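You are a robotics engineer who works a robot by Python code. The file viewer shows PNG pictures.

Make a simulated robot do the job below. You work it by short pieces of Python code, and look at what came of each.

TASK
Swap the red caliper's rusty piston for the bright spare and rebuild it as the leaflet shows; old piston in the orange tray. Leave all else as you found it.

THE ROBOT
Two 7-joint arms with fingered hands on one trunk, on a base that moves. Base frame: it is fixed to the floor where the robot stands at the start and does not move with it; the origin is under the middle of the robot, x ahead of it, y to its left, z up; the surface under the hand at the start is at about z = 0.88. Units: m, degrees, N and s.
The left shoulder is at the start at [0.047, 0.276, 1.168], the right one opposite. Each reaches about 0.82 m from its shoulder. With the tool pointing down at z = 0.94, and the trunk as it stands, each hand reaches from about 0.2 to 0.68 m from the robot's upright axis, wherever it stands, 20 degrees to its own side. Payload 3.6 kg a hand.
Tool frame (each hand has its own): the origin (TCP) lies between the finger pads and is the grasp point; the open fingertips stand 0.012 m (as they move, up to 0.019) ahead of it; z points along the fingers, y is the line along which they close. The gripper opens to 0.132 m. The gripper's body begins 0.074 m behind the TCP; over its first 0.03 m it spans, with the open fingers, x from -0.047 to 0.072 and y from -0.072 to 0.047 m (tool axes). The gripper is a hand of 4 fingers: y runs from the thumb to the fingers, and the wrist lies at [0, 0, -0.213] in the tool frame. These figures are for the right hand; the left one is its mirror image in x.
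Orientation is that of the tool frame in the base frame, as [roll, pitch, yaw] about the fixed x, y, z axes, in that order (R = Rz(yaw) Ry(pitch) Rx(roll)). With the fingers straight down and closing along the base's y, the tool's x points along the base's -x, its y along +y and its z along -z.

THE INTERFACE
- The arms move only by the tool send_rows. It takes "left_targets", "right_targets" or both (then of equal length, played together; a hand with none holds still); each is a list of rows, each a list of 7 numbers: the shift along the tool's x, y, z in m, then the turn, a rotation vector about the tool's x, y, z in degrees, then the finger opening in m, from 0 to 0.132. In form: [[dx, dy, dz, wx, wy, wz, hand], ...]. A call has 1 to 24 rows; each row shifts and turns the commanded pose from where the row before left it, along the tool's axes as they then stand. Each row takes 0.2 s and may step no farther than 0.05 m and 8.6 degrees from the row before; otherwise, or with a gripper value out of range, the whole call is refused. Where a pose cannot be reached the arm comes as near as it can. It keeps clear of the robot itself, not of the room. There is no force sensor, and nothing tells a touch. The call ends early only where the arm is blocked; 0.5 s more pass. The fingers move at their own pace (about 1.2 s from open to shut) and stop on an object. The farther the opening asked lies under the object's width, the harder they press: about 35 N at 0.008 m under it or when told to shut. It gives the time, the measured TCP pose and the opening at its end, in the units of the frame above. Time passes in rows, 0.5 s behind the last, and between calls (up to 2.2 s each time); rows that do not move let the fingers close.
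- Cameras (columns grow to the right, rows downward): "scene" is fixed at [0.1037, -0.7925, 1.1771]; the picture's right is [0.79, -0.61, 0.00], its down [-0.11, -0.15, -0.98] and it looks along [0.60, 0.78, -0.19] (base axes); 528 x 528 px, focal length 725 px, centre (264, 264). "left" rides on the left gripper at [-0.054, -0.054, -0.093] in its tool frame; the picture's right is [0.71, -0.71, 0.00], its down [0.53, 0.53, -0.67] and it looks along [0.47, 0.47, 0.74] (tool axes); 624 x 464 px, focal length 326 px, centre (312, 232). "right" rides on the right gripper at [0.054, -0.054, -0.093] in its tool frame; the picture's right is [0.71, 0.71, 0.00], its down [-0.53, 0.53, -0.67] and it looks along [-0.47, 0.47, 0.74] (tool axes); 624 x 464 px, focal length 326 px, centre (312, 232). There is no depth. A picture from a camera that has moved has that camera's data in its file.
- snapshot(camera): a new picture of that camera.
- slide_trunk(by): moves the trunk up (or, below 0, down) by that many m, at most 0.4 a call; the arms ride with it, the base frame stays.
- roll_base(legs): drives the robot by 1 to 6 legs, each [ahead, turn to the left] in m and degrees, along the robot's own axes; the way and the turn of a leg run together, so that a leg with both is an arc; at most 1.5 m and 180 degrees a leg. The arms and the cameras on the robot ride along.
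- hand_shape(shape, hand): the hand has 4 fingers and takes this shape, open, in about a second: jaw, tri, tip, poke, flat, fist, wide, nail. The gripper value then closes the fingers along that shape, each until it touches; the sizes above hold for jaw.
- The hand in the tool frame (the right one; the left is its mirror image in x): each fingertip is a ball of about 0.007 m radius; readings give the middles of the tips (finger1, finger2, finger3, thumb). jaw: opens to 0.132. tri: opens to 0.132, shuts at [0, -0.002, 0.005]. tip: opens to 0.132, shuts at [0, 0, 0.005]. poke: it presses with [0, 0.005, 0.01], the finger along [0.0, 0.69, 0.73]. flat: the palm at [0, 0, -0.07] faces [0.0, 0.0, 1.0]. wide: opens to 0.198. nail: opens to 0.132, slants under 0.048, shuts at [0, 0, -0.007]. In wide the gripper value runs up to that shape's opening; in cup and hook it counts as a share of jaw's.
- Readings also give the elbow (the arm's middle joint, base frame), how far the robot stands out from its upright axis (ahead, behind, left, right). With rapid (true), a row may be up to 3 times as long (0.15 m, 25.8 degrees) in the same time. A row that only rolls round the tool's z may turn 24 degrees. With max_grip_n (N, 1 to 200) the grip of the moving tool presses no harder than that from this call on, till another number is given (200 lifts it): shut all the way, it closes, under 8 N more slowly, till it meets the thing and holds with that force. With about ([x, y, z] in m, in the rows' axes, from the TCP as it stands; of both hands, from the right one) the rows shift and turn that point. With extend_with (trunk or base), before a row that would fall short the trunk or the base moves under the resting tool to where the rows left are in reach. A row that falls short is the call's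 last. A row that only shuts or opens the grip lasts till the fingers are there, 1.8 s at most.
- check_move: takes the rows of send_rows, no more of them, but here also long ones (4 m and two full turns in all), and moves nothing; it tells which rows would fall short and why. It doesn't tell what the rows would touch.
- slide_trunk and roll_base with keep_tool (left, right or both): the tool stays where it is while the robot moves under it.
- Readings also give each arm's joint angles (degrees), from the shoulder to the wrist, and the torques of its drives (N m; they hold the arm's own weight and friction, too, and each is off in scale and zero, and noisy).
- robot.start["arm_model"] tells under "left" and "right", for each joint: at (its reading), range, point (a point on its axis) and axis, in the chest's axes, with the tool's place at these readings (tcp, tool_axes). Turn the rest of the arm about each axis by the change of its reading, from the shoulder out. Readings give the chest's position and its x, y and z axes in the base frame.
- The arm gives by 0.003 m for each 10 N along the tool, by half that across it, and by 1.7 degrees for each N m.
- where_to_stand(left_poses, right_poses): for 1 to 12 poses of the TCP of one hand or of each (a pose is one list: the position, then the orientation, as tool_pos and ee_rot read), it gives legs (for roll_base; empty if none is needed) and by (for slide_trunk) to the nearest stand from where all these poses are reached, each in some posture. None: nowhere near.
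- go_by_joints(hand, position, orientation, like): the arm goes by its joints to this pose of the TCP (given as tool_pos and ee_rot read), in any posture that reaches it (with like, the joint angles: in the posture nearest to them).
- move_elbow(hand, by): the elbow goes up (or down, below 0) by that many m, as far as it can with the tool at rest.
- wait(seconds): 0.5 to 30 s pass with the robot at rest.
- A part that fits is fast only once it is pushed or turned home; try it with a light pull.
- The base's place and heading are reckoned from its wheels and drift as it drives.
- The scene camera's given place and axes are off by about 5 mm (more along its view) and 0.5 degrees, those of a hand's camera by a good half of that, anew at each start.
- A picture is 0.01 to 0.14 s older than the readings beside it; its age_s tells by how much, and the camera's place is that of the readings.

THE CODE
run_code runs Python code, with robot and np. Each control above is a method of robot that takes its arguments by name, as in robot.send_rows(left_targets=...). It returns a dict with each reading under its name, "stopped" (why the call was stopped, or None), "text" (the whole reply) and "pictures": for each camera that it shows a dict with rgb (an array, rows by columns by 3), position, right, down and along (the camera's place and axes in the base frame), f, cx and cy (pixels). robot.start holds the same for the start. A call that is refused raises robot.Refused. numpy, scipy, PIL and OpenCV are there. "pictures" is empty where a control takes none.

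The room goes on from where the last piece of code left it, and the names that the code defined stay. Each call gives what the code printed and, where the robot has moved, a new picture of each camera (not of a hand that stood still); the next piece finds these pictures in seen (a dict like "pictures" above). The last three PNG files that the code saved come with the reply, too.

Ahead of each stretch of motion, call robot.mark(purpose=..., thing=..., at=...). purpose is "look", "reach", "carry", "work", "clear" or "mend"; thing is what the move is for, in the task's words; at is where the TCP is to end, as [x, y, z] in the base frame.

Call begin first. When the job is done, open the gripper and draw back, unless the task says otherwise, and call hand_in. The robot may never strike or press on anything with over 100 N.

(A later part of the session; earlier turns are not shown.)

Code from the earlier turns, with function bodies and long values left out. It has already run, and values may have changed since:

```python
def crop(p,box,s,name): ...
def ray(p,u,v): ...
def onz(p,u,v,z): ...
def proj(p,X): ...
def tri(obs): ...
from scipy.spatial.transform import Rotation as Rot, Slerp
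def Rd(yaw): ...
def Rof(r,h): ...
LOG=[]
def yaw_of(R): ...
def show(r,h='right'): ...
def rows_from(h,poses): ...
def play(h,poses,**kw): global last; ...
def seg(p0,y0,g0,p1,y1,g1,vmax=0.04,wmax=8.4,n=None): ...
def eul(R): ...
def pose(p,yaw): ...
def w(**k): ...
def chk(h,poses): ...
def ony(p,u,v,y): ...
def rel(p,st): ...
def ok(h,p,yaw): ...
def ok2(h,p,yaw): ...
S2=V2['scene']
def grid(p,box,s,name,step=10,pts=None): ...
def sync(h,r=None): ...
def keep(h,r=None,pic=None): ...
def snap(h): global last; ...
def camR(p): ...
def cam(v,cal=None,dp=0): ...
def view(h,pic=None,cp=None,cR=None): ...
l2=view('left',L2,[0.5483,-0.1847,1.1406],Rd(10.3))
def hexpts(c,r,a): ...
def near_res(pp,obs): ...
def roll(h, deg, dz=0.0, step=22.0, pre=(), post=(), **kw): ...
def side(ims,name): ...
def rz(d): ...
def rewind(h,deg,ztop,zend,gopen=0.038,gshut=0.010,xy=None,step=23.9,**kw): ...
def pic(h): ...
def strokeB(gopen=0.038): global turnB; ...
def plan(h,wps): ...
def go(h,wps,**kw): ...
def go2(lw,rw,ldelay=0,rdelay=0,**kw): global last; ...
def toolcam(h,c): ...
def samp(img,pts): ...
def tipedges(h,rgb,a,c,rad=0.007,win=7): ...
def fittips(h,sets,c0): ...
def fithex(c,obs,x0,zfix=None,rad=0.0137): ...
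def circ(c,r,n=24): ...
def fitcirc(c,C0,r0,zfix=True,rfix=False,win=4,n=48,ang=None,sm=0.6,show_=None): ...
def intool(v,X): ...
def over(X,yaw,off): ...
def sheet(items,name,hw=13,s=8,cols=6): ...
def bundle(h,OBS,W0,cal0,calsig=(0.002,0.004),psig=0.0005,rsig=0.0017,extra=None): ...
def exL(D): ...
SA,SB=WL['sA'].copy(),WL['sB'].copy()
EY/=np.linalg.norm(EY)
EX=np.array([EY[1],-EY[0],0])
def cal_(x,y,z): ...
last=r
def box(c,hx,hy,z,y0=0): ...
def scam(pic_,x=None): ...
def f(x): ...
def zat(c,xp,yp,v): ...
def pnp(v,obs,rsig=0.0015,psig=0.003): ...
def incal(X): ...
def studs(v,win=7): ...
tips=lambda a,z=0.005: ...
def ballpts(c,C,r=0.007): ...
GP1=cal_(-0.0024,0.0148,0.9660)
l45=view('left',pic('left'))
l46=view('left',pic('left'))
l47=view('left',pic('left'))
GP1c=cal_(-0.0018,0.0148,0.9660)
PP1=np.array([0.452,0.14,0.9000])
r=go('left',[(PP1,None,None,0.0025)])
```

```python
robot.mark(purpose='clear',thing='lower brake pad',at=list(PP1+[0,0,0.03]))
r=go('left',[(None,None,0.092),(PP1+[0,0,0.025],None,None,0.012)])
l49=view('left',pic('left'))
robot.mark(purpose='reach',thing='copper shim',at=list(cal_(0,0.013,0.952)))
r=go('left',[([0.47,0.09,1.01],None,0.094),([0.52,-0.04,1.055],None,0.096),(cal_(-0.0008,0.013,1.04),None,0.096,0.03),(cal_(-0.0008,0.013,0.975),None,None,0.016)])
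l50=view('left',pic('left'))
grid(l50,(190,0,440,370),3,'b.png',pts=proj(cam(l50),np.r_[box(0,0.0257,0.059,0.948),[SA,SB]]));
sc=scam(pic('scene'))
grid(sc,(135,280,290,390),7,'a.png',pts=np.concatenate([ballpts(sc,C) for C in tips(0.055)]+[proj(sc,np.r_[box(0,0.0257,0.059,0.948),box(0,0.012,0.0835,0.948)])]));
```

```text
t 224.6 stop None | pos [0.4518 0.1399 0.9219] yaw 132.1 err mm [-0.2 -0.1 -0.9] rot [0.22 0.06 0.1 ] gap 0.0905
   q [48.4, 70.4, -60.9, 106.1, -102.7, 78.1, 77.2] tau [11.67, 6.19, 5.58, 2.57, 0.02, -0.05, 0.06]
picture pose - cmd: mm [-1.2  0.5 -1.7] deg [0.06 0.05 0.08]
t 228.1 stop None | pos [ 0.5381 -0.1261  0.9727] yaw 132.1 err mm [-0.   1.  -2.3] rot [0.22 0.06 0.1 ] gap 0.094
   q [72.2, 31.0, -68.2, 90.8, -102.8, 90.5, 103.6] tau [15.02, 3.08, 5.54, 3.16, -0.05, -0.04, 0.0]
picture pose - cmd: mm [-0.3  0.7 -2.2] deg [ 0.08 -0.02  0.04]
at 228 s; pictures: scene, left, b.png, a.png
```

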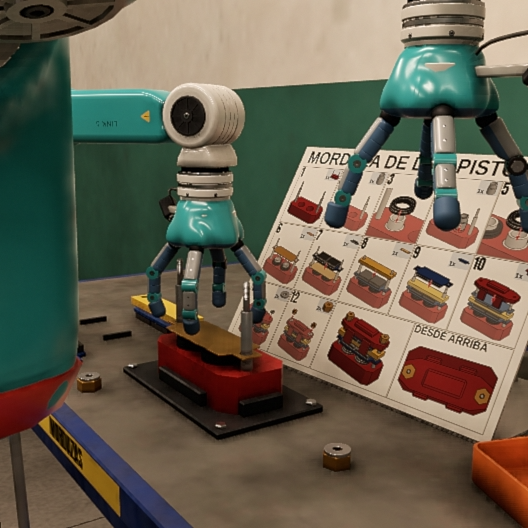

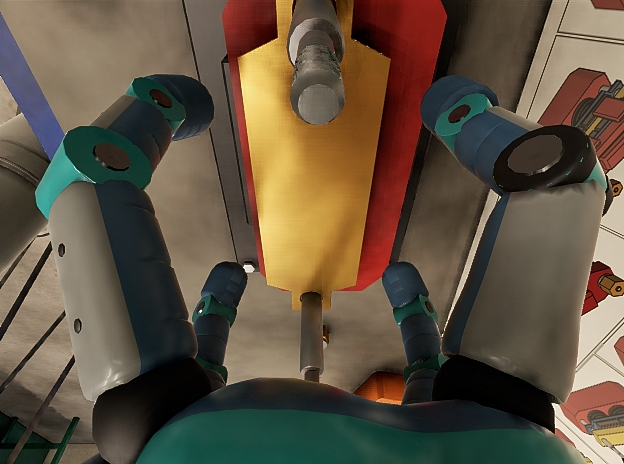

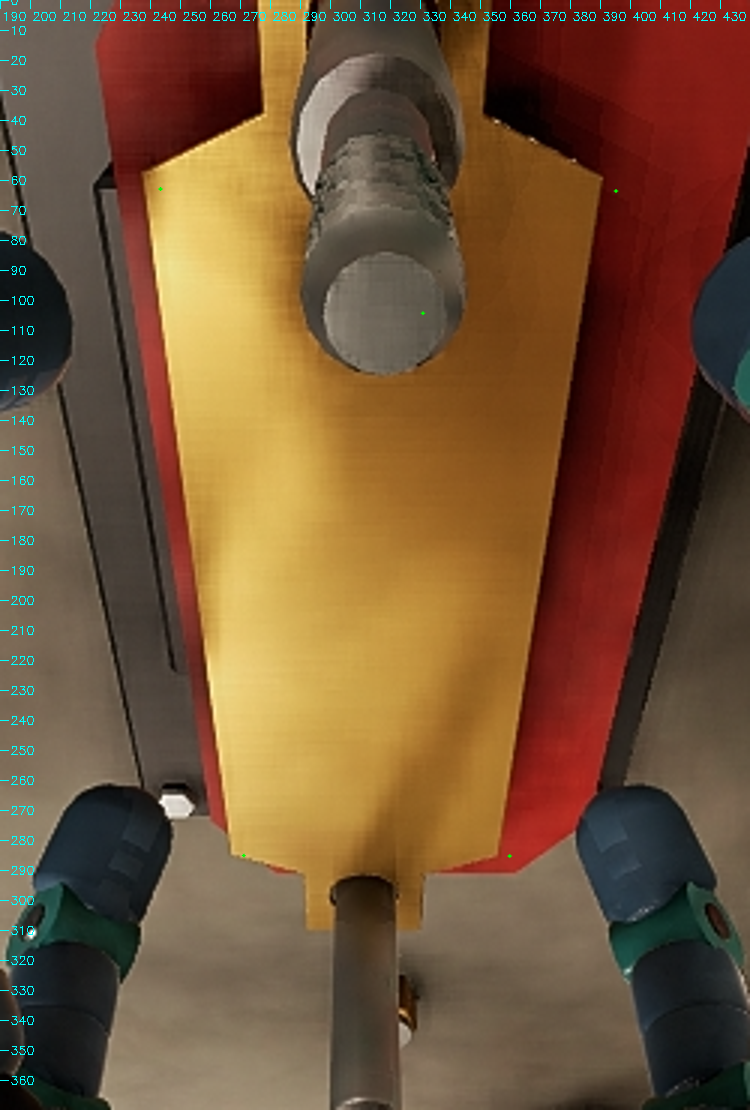

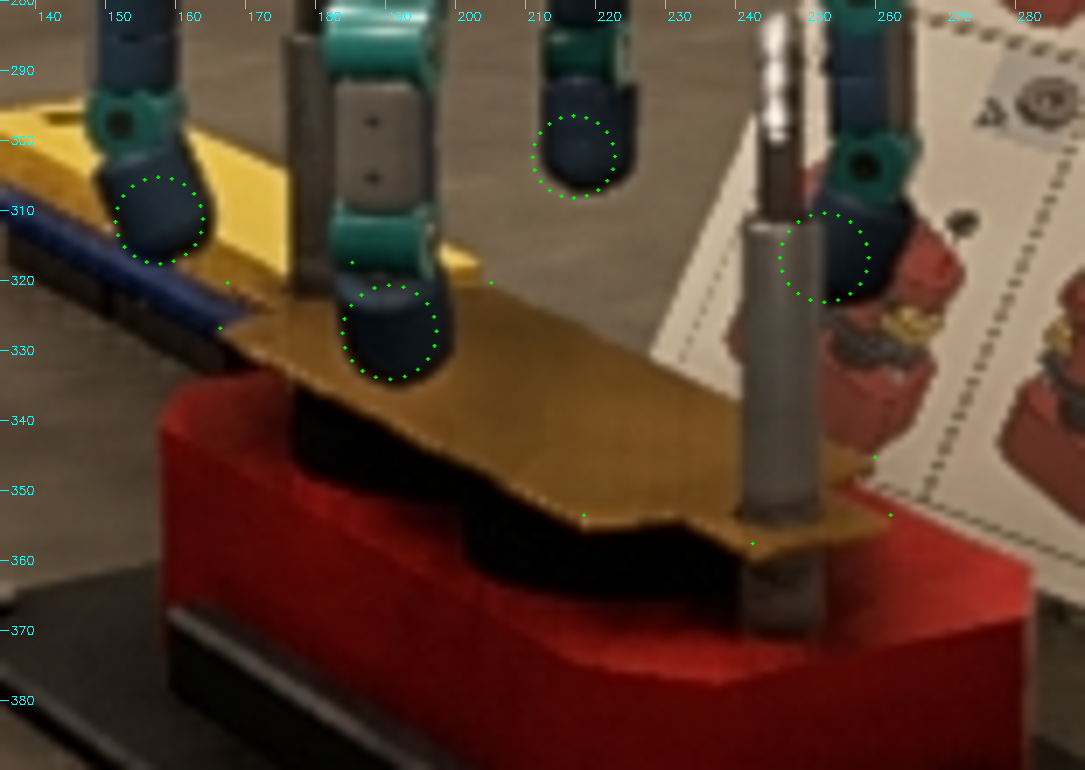

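```python
GH=cal_(-0.0022,0.0135,0.9522)
r=go('left',[(GH+[0,0,0.008],None,0.092,0.008),(GH,None,None,0.004)])
l51=view('left',pic('left'));s51=pic('scene')
r=go('left',[(None,None,0.066)],max_grip_n=9);print(r['left_fingertips'])
l52=view('left',pic('left'))
robot.mark(purpose='carry',thing='copper shim',at=[0.545,0.169,0.897])
r=go('left',[(GH+[0,0,0.012],None,None,0.004)]);print(r['left_fingertips'])
l53=view('left',pic('left'))
side([grid(v,(215,0,415,370),2.2,None) for v in (l51,l52,l53)],'a.png');side([grid(s51,(140,280,290,390),4.5,None),grid(pic('scene'),(140,280,290,390),4.5,None)],'b.png');
```

```text
t 229.2 stop None | pos [ 0.5376 -0.1275  0.9511] yaw 132.0 err mm [ 0.9 -1.  -1.1] rot [ 0.22  0.06 -0.  ] gap 0.0925
   q [70.4, 30.2, -69.6, 89.8, -104.7, 88.5, 103.2] tau [15.33, 2.89, 5.34, 2.77, -0.01, -0.04, 0.02]
picture pose - cmd: mm [ 0.4 -0.6 -1.4] deg [-0.01  0.06  0.  ]
t 230.5 stop None | pos [ 0.538  -0.1285  0.9551] yaw 132.2 err mm [ 1.3 -2.   2.9] rot [-0.01 -0.14  0.2 ] gap 0.0677
   q [70.6, 30.4, -69.3, 90.0, -104.4, 88.7, 103.4] tau [13.04, 3.19, 3.36, 2.09, -0.55, -0.14, -0.03]
[[-0.0387, 0.0, 0.0038], [-0.0001, 0.0379, 0.0046], [0.0396, -0.0006, 0.0037], [-0.0003, -0.0409, 0.0044]]
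picture pose - cmd: mm [-1.2 -1.2  2.5] deg [-0.1  -0.07  0.23]
t 231.6 stop None | pos [ 0.5374 -0.1277  0.9609] yaw 132.3 err mm [ 0.7 -1.2 -3.3] rot [0.01 0.14 0.3 ] gap 0.0664
   q [71.1, 30.8, -68.9, 90.7, -103.6, 89.4, 103.7] tau [17.34, 4.86, 5.8, 2.33, -0.67, 0.48, -0.06]
[[-0.0365, -0.0003, 0.0052], [-0.0004, 0.0378, 0.0046], [0.04, -0.0012, 0.0063], [0.0001, -0.0424, 0.006]]
picture pose - cmd: mm [-1.7  1.3 -3.2] deg [-0.16  0.19  0.23]
at 232 s; pictures: scene, left, a.png, b.png
```

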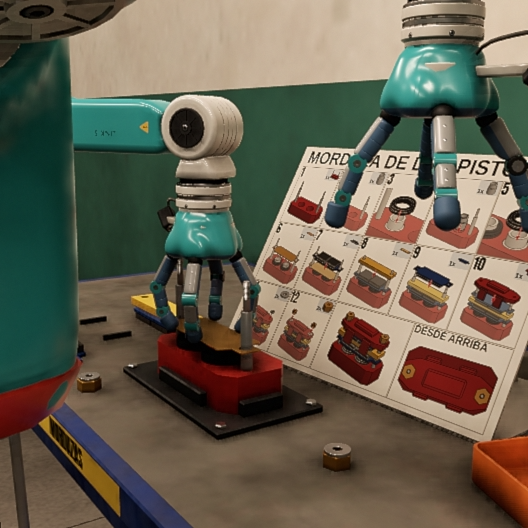

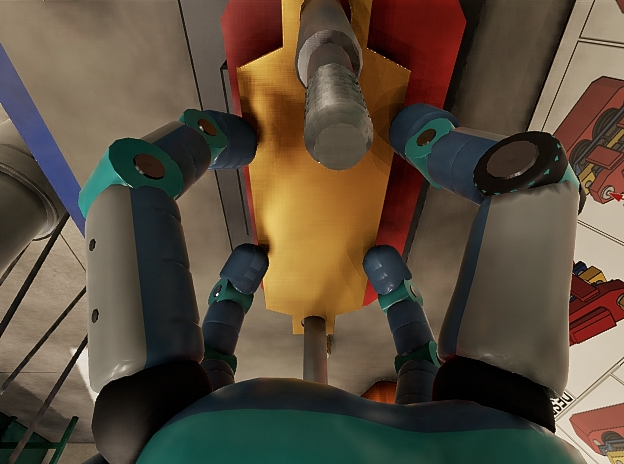

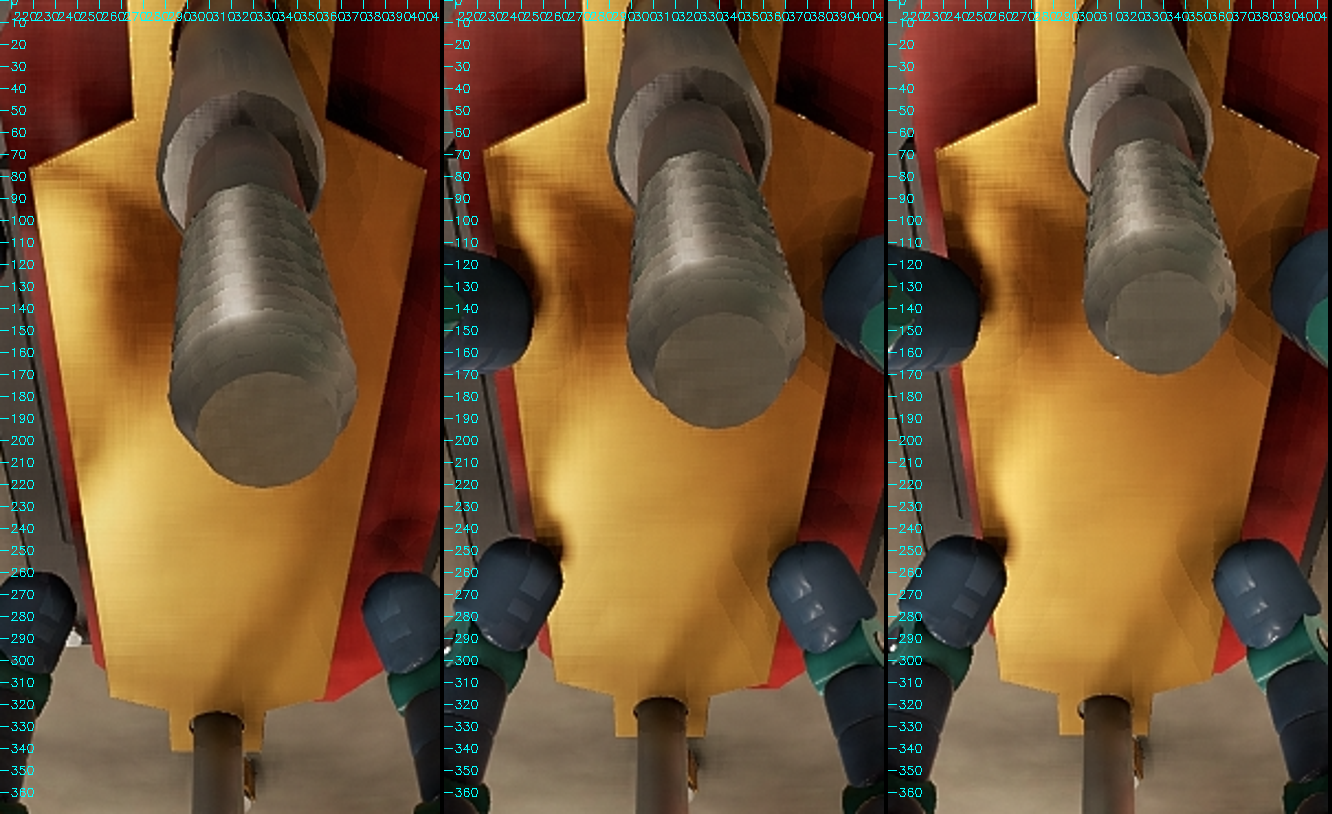

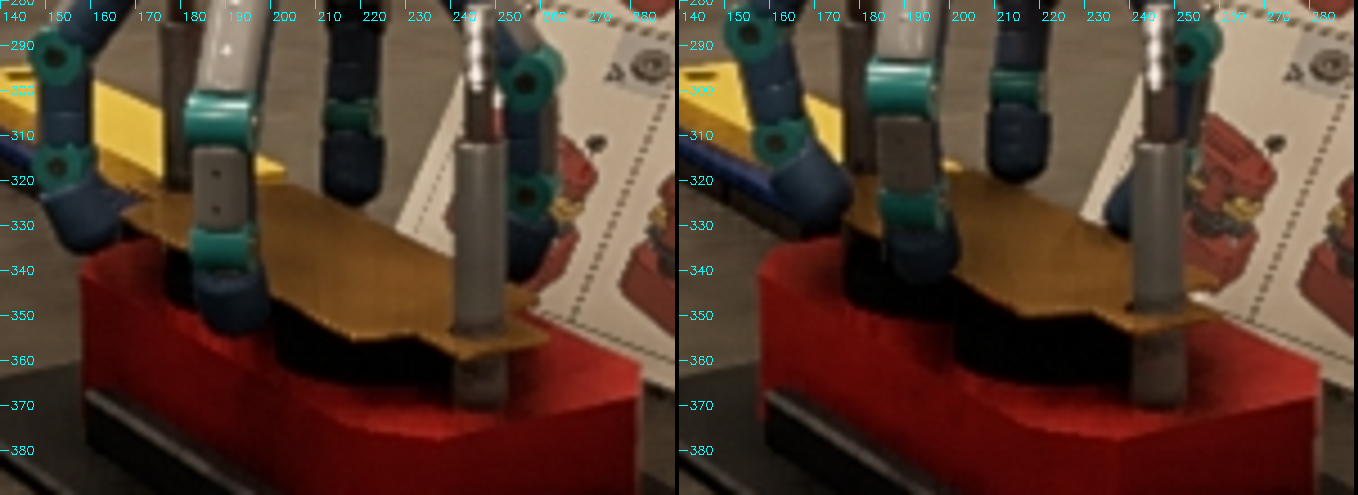

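```python
AM=robot.start['arm_model']
def fk(h,r):
    m=AM[h];q=np.radians(np.array(r[h+'_joint angles'])-m['at']);Rm=np.eye(3);t=np.zeros(3);ax=[];pt=[]
    for i in range(7):
        a=np.array(m['axis'][i]);p=np.array(m['point'][i]);ax.append(Rm@a);pt.append(Rm@p+t)
        Ri=Rot.from_rotvec(a/np.linalg.norm(a)*q[i]).as_matrix();t=Rm@(p-Ri@p)+t;Rm=Rm@Ri
    tcp=Rm@np.array(m['tcp'])+t;Cc=np.array(r['chest axes']).T
    return np.array(ax)@Cc.T,np.array(pt)@Cc.T+r['chest position'],Cc@tcp+r['chest position']
def force(h,r=None):
    r=r or last;ax,pt,tcp=fk(h,r);J=np.cross(ax,tcp-pt);tau=np.array(r[h+'_joint torques'])
    F=np.linalg.solve(J[4:6,:2],-tau[4:6]);F3=np.r_[F,0]
    print("lateral force on hand x',y': %.1f %.1f N"%(F3@EX,F3@EY),'tau1 %.2f (arm %.2f)'%(tau[0],J[0,2]))
    return F3
print(fk('left',last)[2],last['left_tool_pos'])
for x in LOG[-3:]:force('left',x)
```

```text
[ 0.53627652 -0.12790883  0.96304621] [0.5374, -0.1277, 0.9609]
lateral force on hand x',y': -0.1 0.1 N tau1 15.33 (arm 0.41)
lateral force on hand x',y': -2.5 -0.8 N tau1 13.04 (arm 0.41)
lateral force on hand x',y': -1.5 -3.6 N tau1 17.34 (arm 0.41)
at 232 s; pictures: none, as the robot has not moved
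```

```python
GHc=cal_(-0.0022,0.012,0.9522)
r=go('left',[(GHc+[0,0,0.014],None,None),(GHc+[0,0,0.026],None,None,0.004)]);print(r['left_fingertips']);force('left')
l54=view('left',pic('left'))
side([grid(l54,(215,0,415,370),2.2,None),grid(pic('scene'),(140,270,290,390),5.5,None)],'b.png');
```

```text
t 232.9 stop None | pos [ 0.5364 -0.1283  0.9774] yaw 132.2 err mm [-0.3 -0.3 -0.8] rot [ 0.14 -0.01  0.2 ] gap 0.0657
   q [72.5, 31.3, -68.0, 91.5, -102.5, 90.9, 104.0] tau [15.29, 2.13, 5.03, 2.19, -0.03, -0.14, 0.04]
[[-0.0412, -0.0001, 0.0051], [0.0011, 0.0401, 0.006], [0.0402, 0.0, 0.0048], [0.0003, -0.0401, 0.0055]]
lateral force on hand x',y': -0.5 0.5 N tau1 15.29 (arm 0.41)
picture pose - cmd: mm [-0.8  2.5 -0.8] deg [ 0.09 -0.14 -0.03]
at 233 s; pictures: scene, left, b.png
```

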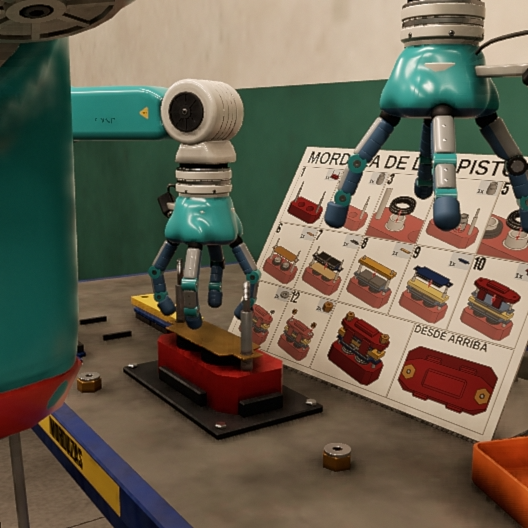

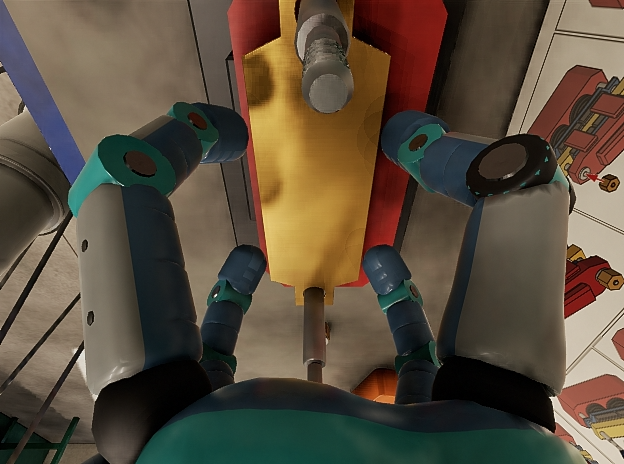

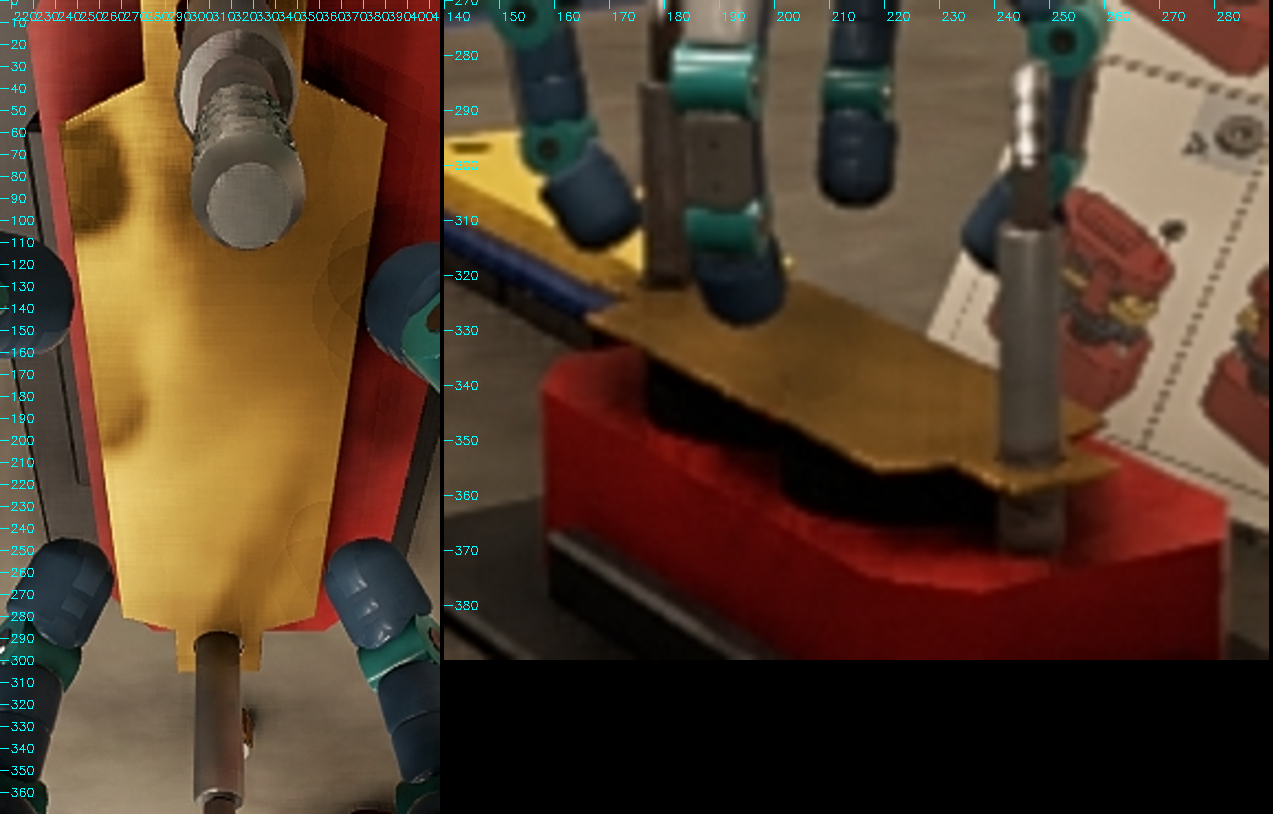

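```python
sc=scam(S2);cp=cam(l2)['position']
grid(sc,(270,15,360,95),9,'a.png',pts=proj(sc,np.array([cp,cp-[0,0,0.01],cp-[0,0,0.02]])))
sc=scam(s51);cp=cam(l51)['position']
grid(sc,(145,205,235,295),9,'b.png',pts=proj(sc,np.array([cp,SB])));
```

```text
at 233 s; pictures: a.png, b.png
```

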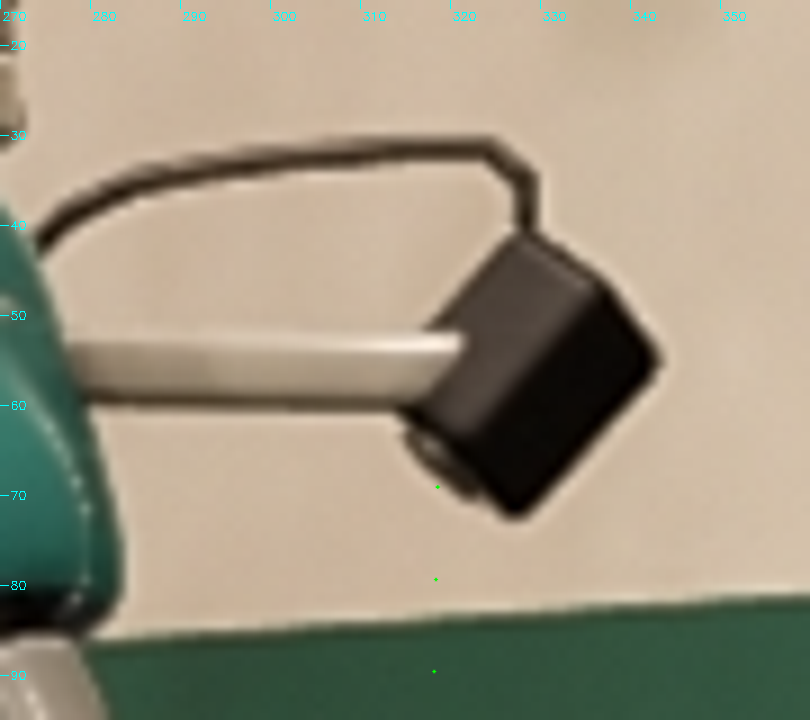

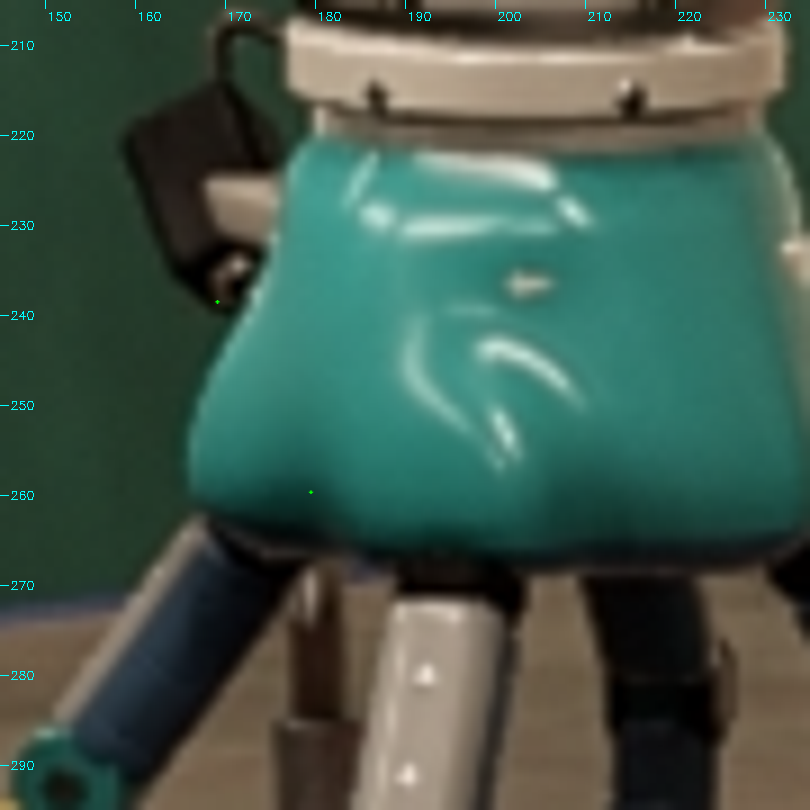

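```python
GH=cal_(-0.0018,0.0125,0.9482)
robot.mark(purpose='mend',thing='copper shim',at=list(GH))
r=go('left',[(GH+[0,0,0.02],None,0.092,0.01),(GH+[0,0,0.012],None,None,0.004),(GH,None,None,0.004)])
l51=view('left',pic('left'));s51=pic('scene');force('left')
r=go('left',[(None,None,0.060)],max_grip_n=8);print(r['left_fingertips']);force('left')
l52=view('left',pic('left'));s52=pic('scene')
side([grid(v,(215,0,415,370),2.2,None) for v in (l51,l52)],'a.png');side([grid(s51,(140,290,290,390),4.5,None),grid(s52,(140,290,290,390),4.5,None)],'b.png');
```

```text
t 234.8 stop None | pos [ 0.5371 -0.1282  0.9459] yaw 132.1 err mm [ 0.  -0.7 -2.3] rot [0.07 0.07 0.1 ] gap 0.0912
   q [70.1, 30.1, -69.9, 89.5, -105.0, 88.1, 103.0] tau [14.96, 3.21, 5.53, 3.2, -0.08, -0.04, 0.05]
picture pose - cmd: mm [-0.   0.7 -2.5] deg [ 0.   -0.04  0.11]
lateral force on hand x',y': -0.4 -0.0 N tau1 14.96 (arm 0.41)
t 236.1 stop None | pos [ 0.5393 -0.1276  0.9475] yaw 131.8 err mm [ 2.2 -0.1 -0.7] rot [ 0.36  0.05 -0.2 ] gap 0.0611
   q [70.3, 30.1, -69.9, 89.3, -104.9, 88.3, 102.7] tau [15.53, 1.49, 5.21, 3.5, 0.59, -0.14, 0.14]
[[-0.0376, 0.0003, 0.0037], [-0.0002, 0.0315, 0.0029], [0.0317, 0.0002, 0.004], [-0.0002, -0.0377, 0.0051]]
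lateral force on hand x',y': 2.0 2.0 N tau1 15.53 (arm 0.42)
picture pose - cmd: mm [ 0.9  2.3 -2.2] deg [ 0.31  0.12 -0.07]
at 236 s; pictures: scene, left, a.png, b.png
```

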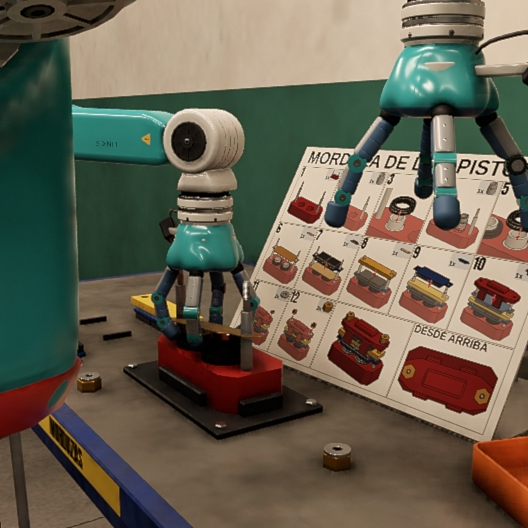

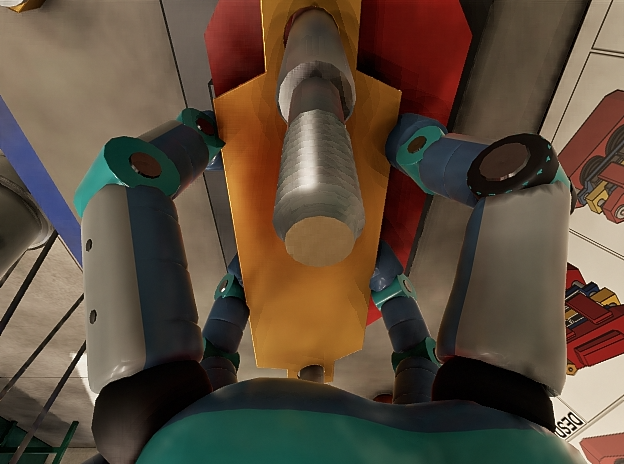

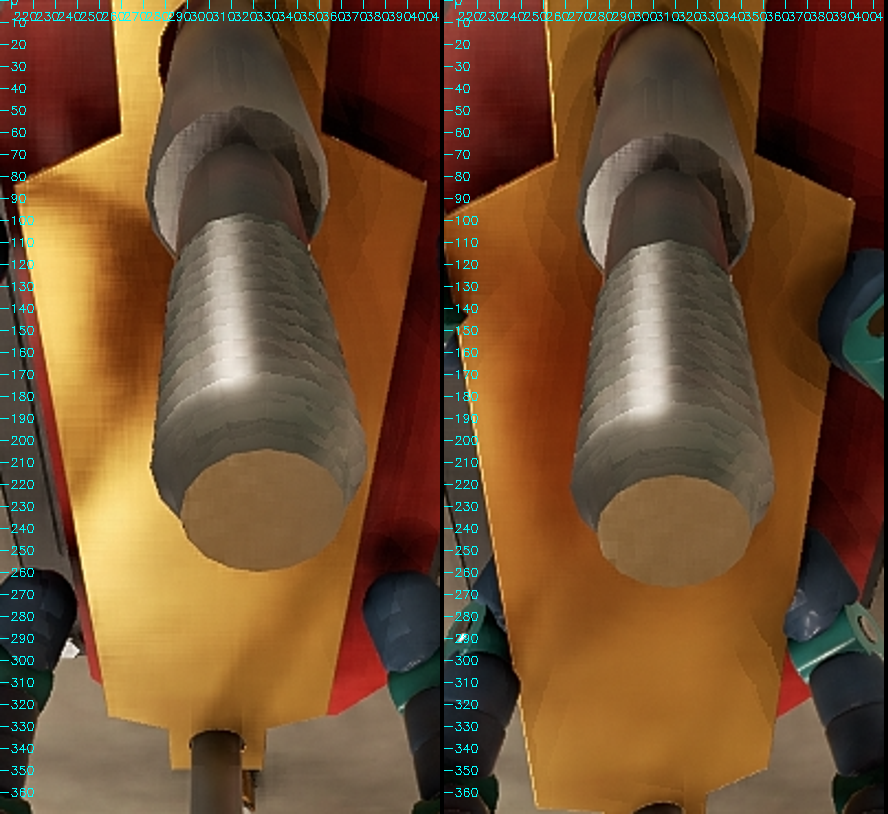

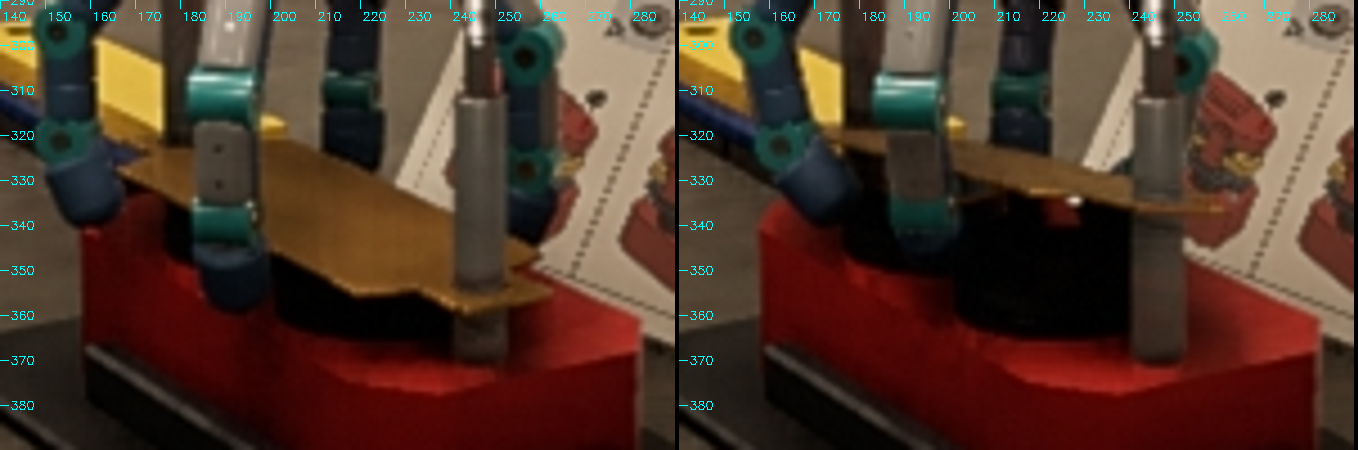

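```python
r=go('left',[(None,None,0.070),(None,None,None),(None,None,None)],max_grip_n=20);print(r['left_fingertips']);force('left')
l55=view('left',pic('left'));s55=pic('scene')
side([grid(l55,(195,0,435,390),2.2,None),grid(s55,(140,290,290,390),5.5,None)],'b.png');
```

```text
t 237.6 stop None | pos [ 0.5377 -0.1274  0.9467] yaw 132.0 err mm [ 0.6  0.1 -1.5] rot [ 0.22  0.06 -0.  ] gap 0.0694
   q [70.1, 30.1, -69.9, 89.5, -105.0, 88.1, 103.0] tau [15.64, 1.82, 6.04, 3.32, 0.0, -0.03, 0.05]
[[-0.0408, -0.0001, 0.0037], [-0.0002, 0.0371, 0.0034], [0.0369, -0.0006, 0.0045], [-0.0007, -0.0427, 0.0038]]
lateral force on hand x',y': -0.1 0.1 N tau1 15.64 (arm 0.41)
picture pose - cmd: mm [-0.2  1.9 -2.5] deg [0.07 0.05 0.05]
at 238 s; pictures: scene, left, b.png
```

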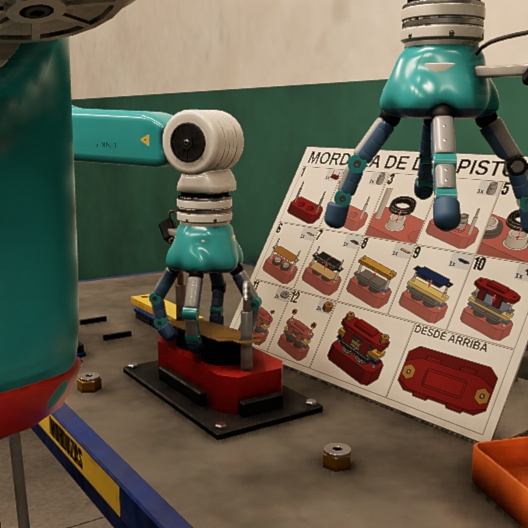

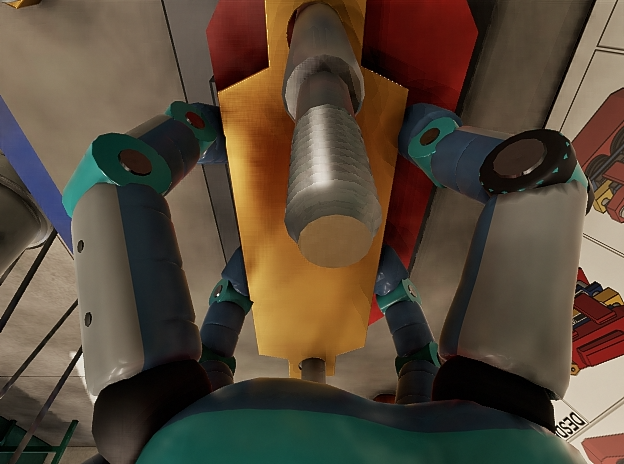

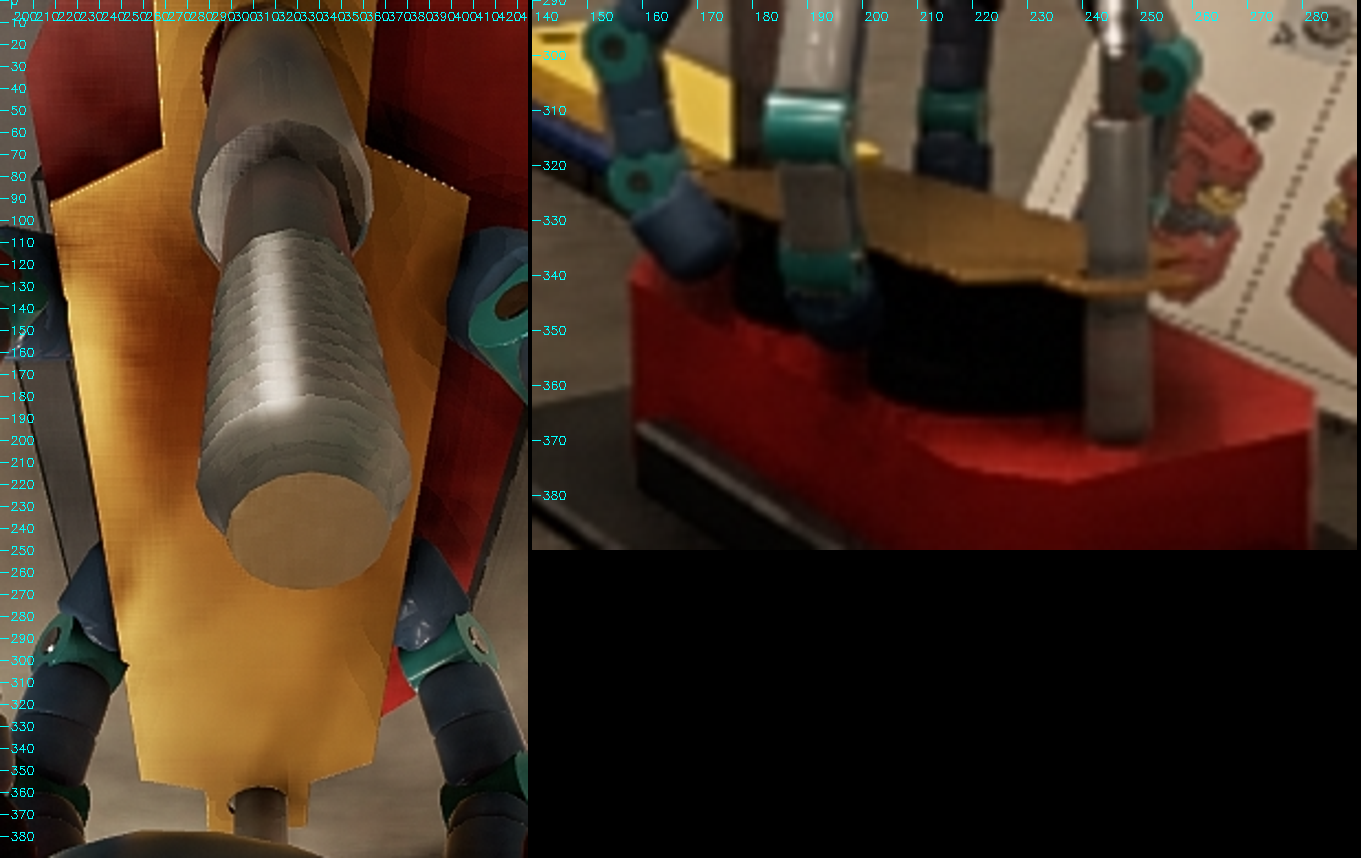

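```python
GHc=cal_(-0.0014,0.0123,0.9482)
robot.mark(purpose='carry',thing='copper shim',at=[0.60,0.10,1.0])
r=go('left',[(GHc+[0,0,0.02],None,None,0.004),(GHc+[0,0,0.052],None,None,0.006)]);print(r['left_fingertips']);force('left')
l56=view('left',pic('left'));s56=pic('scene')
side([grid(l56,(195,0,435,390),2.2,None),grid(s56,(140,240,290,390),5.5,None)],'b.png');
```

```text
t 240.3 stop None | pos [ 0.5393 -0.129   0.9981] yaw 132.0 err mm [ 1.8 -1.3 -2.1] rot [ 0.28 -0.01 -0.  ] gap 0.0678
   q [74.3, 31.8, -66.7, 92.0, -100.6, 92.6, 104.4] tau [16.17, 3.65, 5.86, 3.06, 0.13, 0.07, 0.13]
[[-0.0396, 0.0001, 0.004], [-0.0002, 0.0344, 0.0031], [0.0354, 0.0002, 0.0047], [-0.0002, -0.0429, 0.0044]]
lateral force on hand x',y': 0.7 0.0 N tau1 16.17 (arm 0.41)
picture pose - cmd: mm [-0.4  2.1 -0.9] deg [ 0.12 -0.05  0.12]
at 240 s; pictures: scene, left, b.png
```

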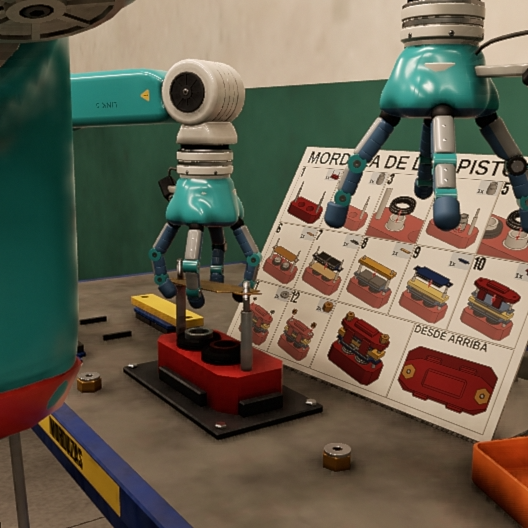

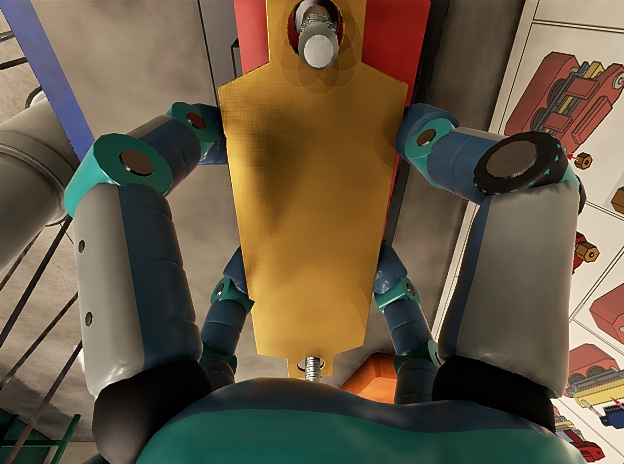

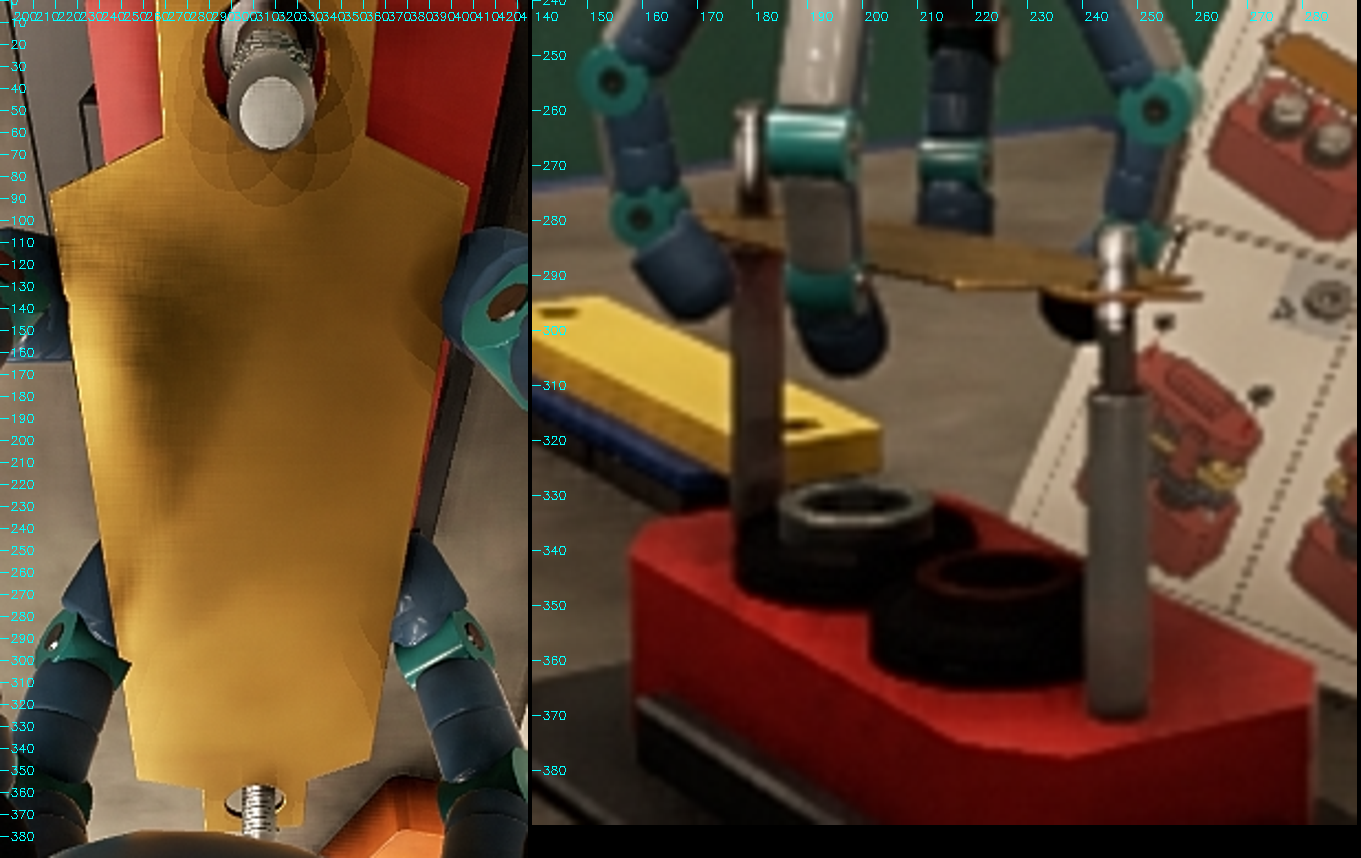

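```python
PH=np.array([0.6332,0.147,0.935])
robot.mark(purpose='carry',thing='copper shim',at=list(PH))
r=go('left',[(GHc+[0,0,0.085],None,None,0.008),(GHc+[0,0,0.10],None,None,0.008)])
l57=view('left',pic('left'))
r=go('left',[([0.543,-0.105,1.052],None,None,0.012),([0.59,0.06,1.05],None,None,0.028),([0.63,0.135,0.995],None,None,0.025),(PH+[0,0,0.015],None,None,0.02),(PH,None,None,0.008)]);print(r['left_fingertips'])
l58=view('left',pic('left'));r21=view('right',pic('right'))
side([grid(l57,(195,0,435,390),2.2,None),grid(l58,(195,0,435,390),2.2,None)],'a.png')
side([grid(r21,(270,200,380,370),5,None),grid(pic('scene'),(150,310,290,390),6,None)],'b.png')
```

```text
t 242.2 stop None | pos [ 0.5384 -0.1274  1.0472] yaw 132.0 err mm [ 0.9  0.3 -1. ] rot [ 0.22  0.06 -0.  ] gap 0.0678
   q [78.4, 33.2, -63.7, 92.8, -96.2, 96.7, 105.1] tau [16.03, 3.35, 6.02, 2.66, -0.08, 0.01, 0.07]
picture pose - cmd: mm [-1.1  1.1 -2.6] deg [ 0.03 -0.02  0.13]
t 246.5 stop None | pos [0.6337 0.1452 0.9334] yaw 131.9 err mm [ 0.5 -1.8 -1.6] rot [ 0.22  0.06 -0.1 ] gap 0.068
   q [68.3, 40.8, -65.1, 48.2, -99.1, 81.8, 51.1] tau [17.54, 5.58, 4.18, 2.95, -0.12, -0.08, 0.05]
[[-0.0396, 0.0001, 0.004], [-0.0002, 0.0358, 0.004], [0.0366, 0.0002, 0.0036], [-0.0002, -0.0429, 0.0044]]
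picture pose - cmd: mm [-0.3  1.5 -2.6] deg [0.05 0.05 0.02]
picture pose - cmd: mm [ 4.  -1.9  0.9] deg [-0.04  0.18  0.31]
at 246 s; pictures: scene, left, a.png, b.png
```

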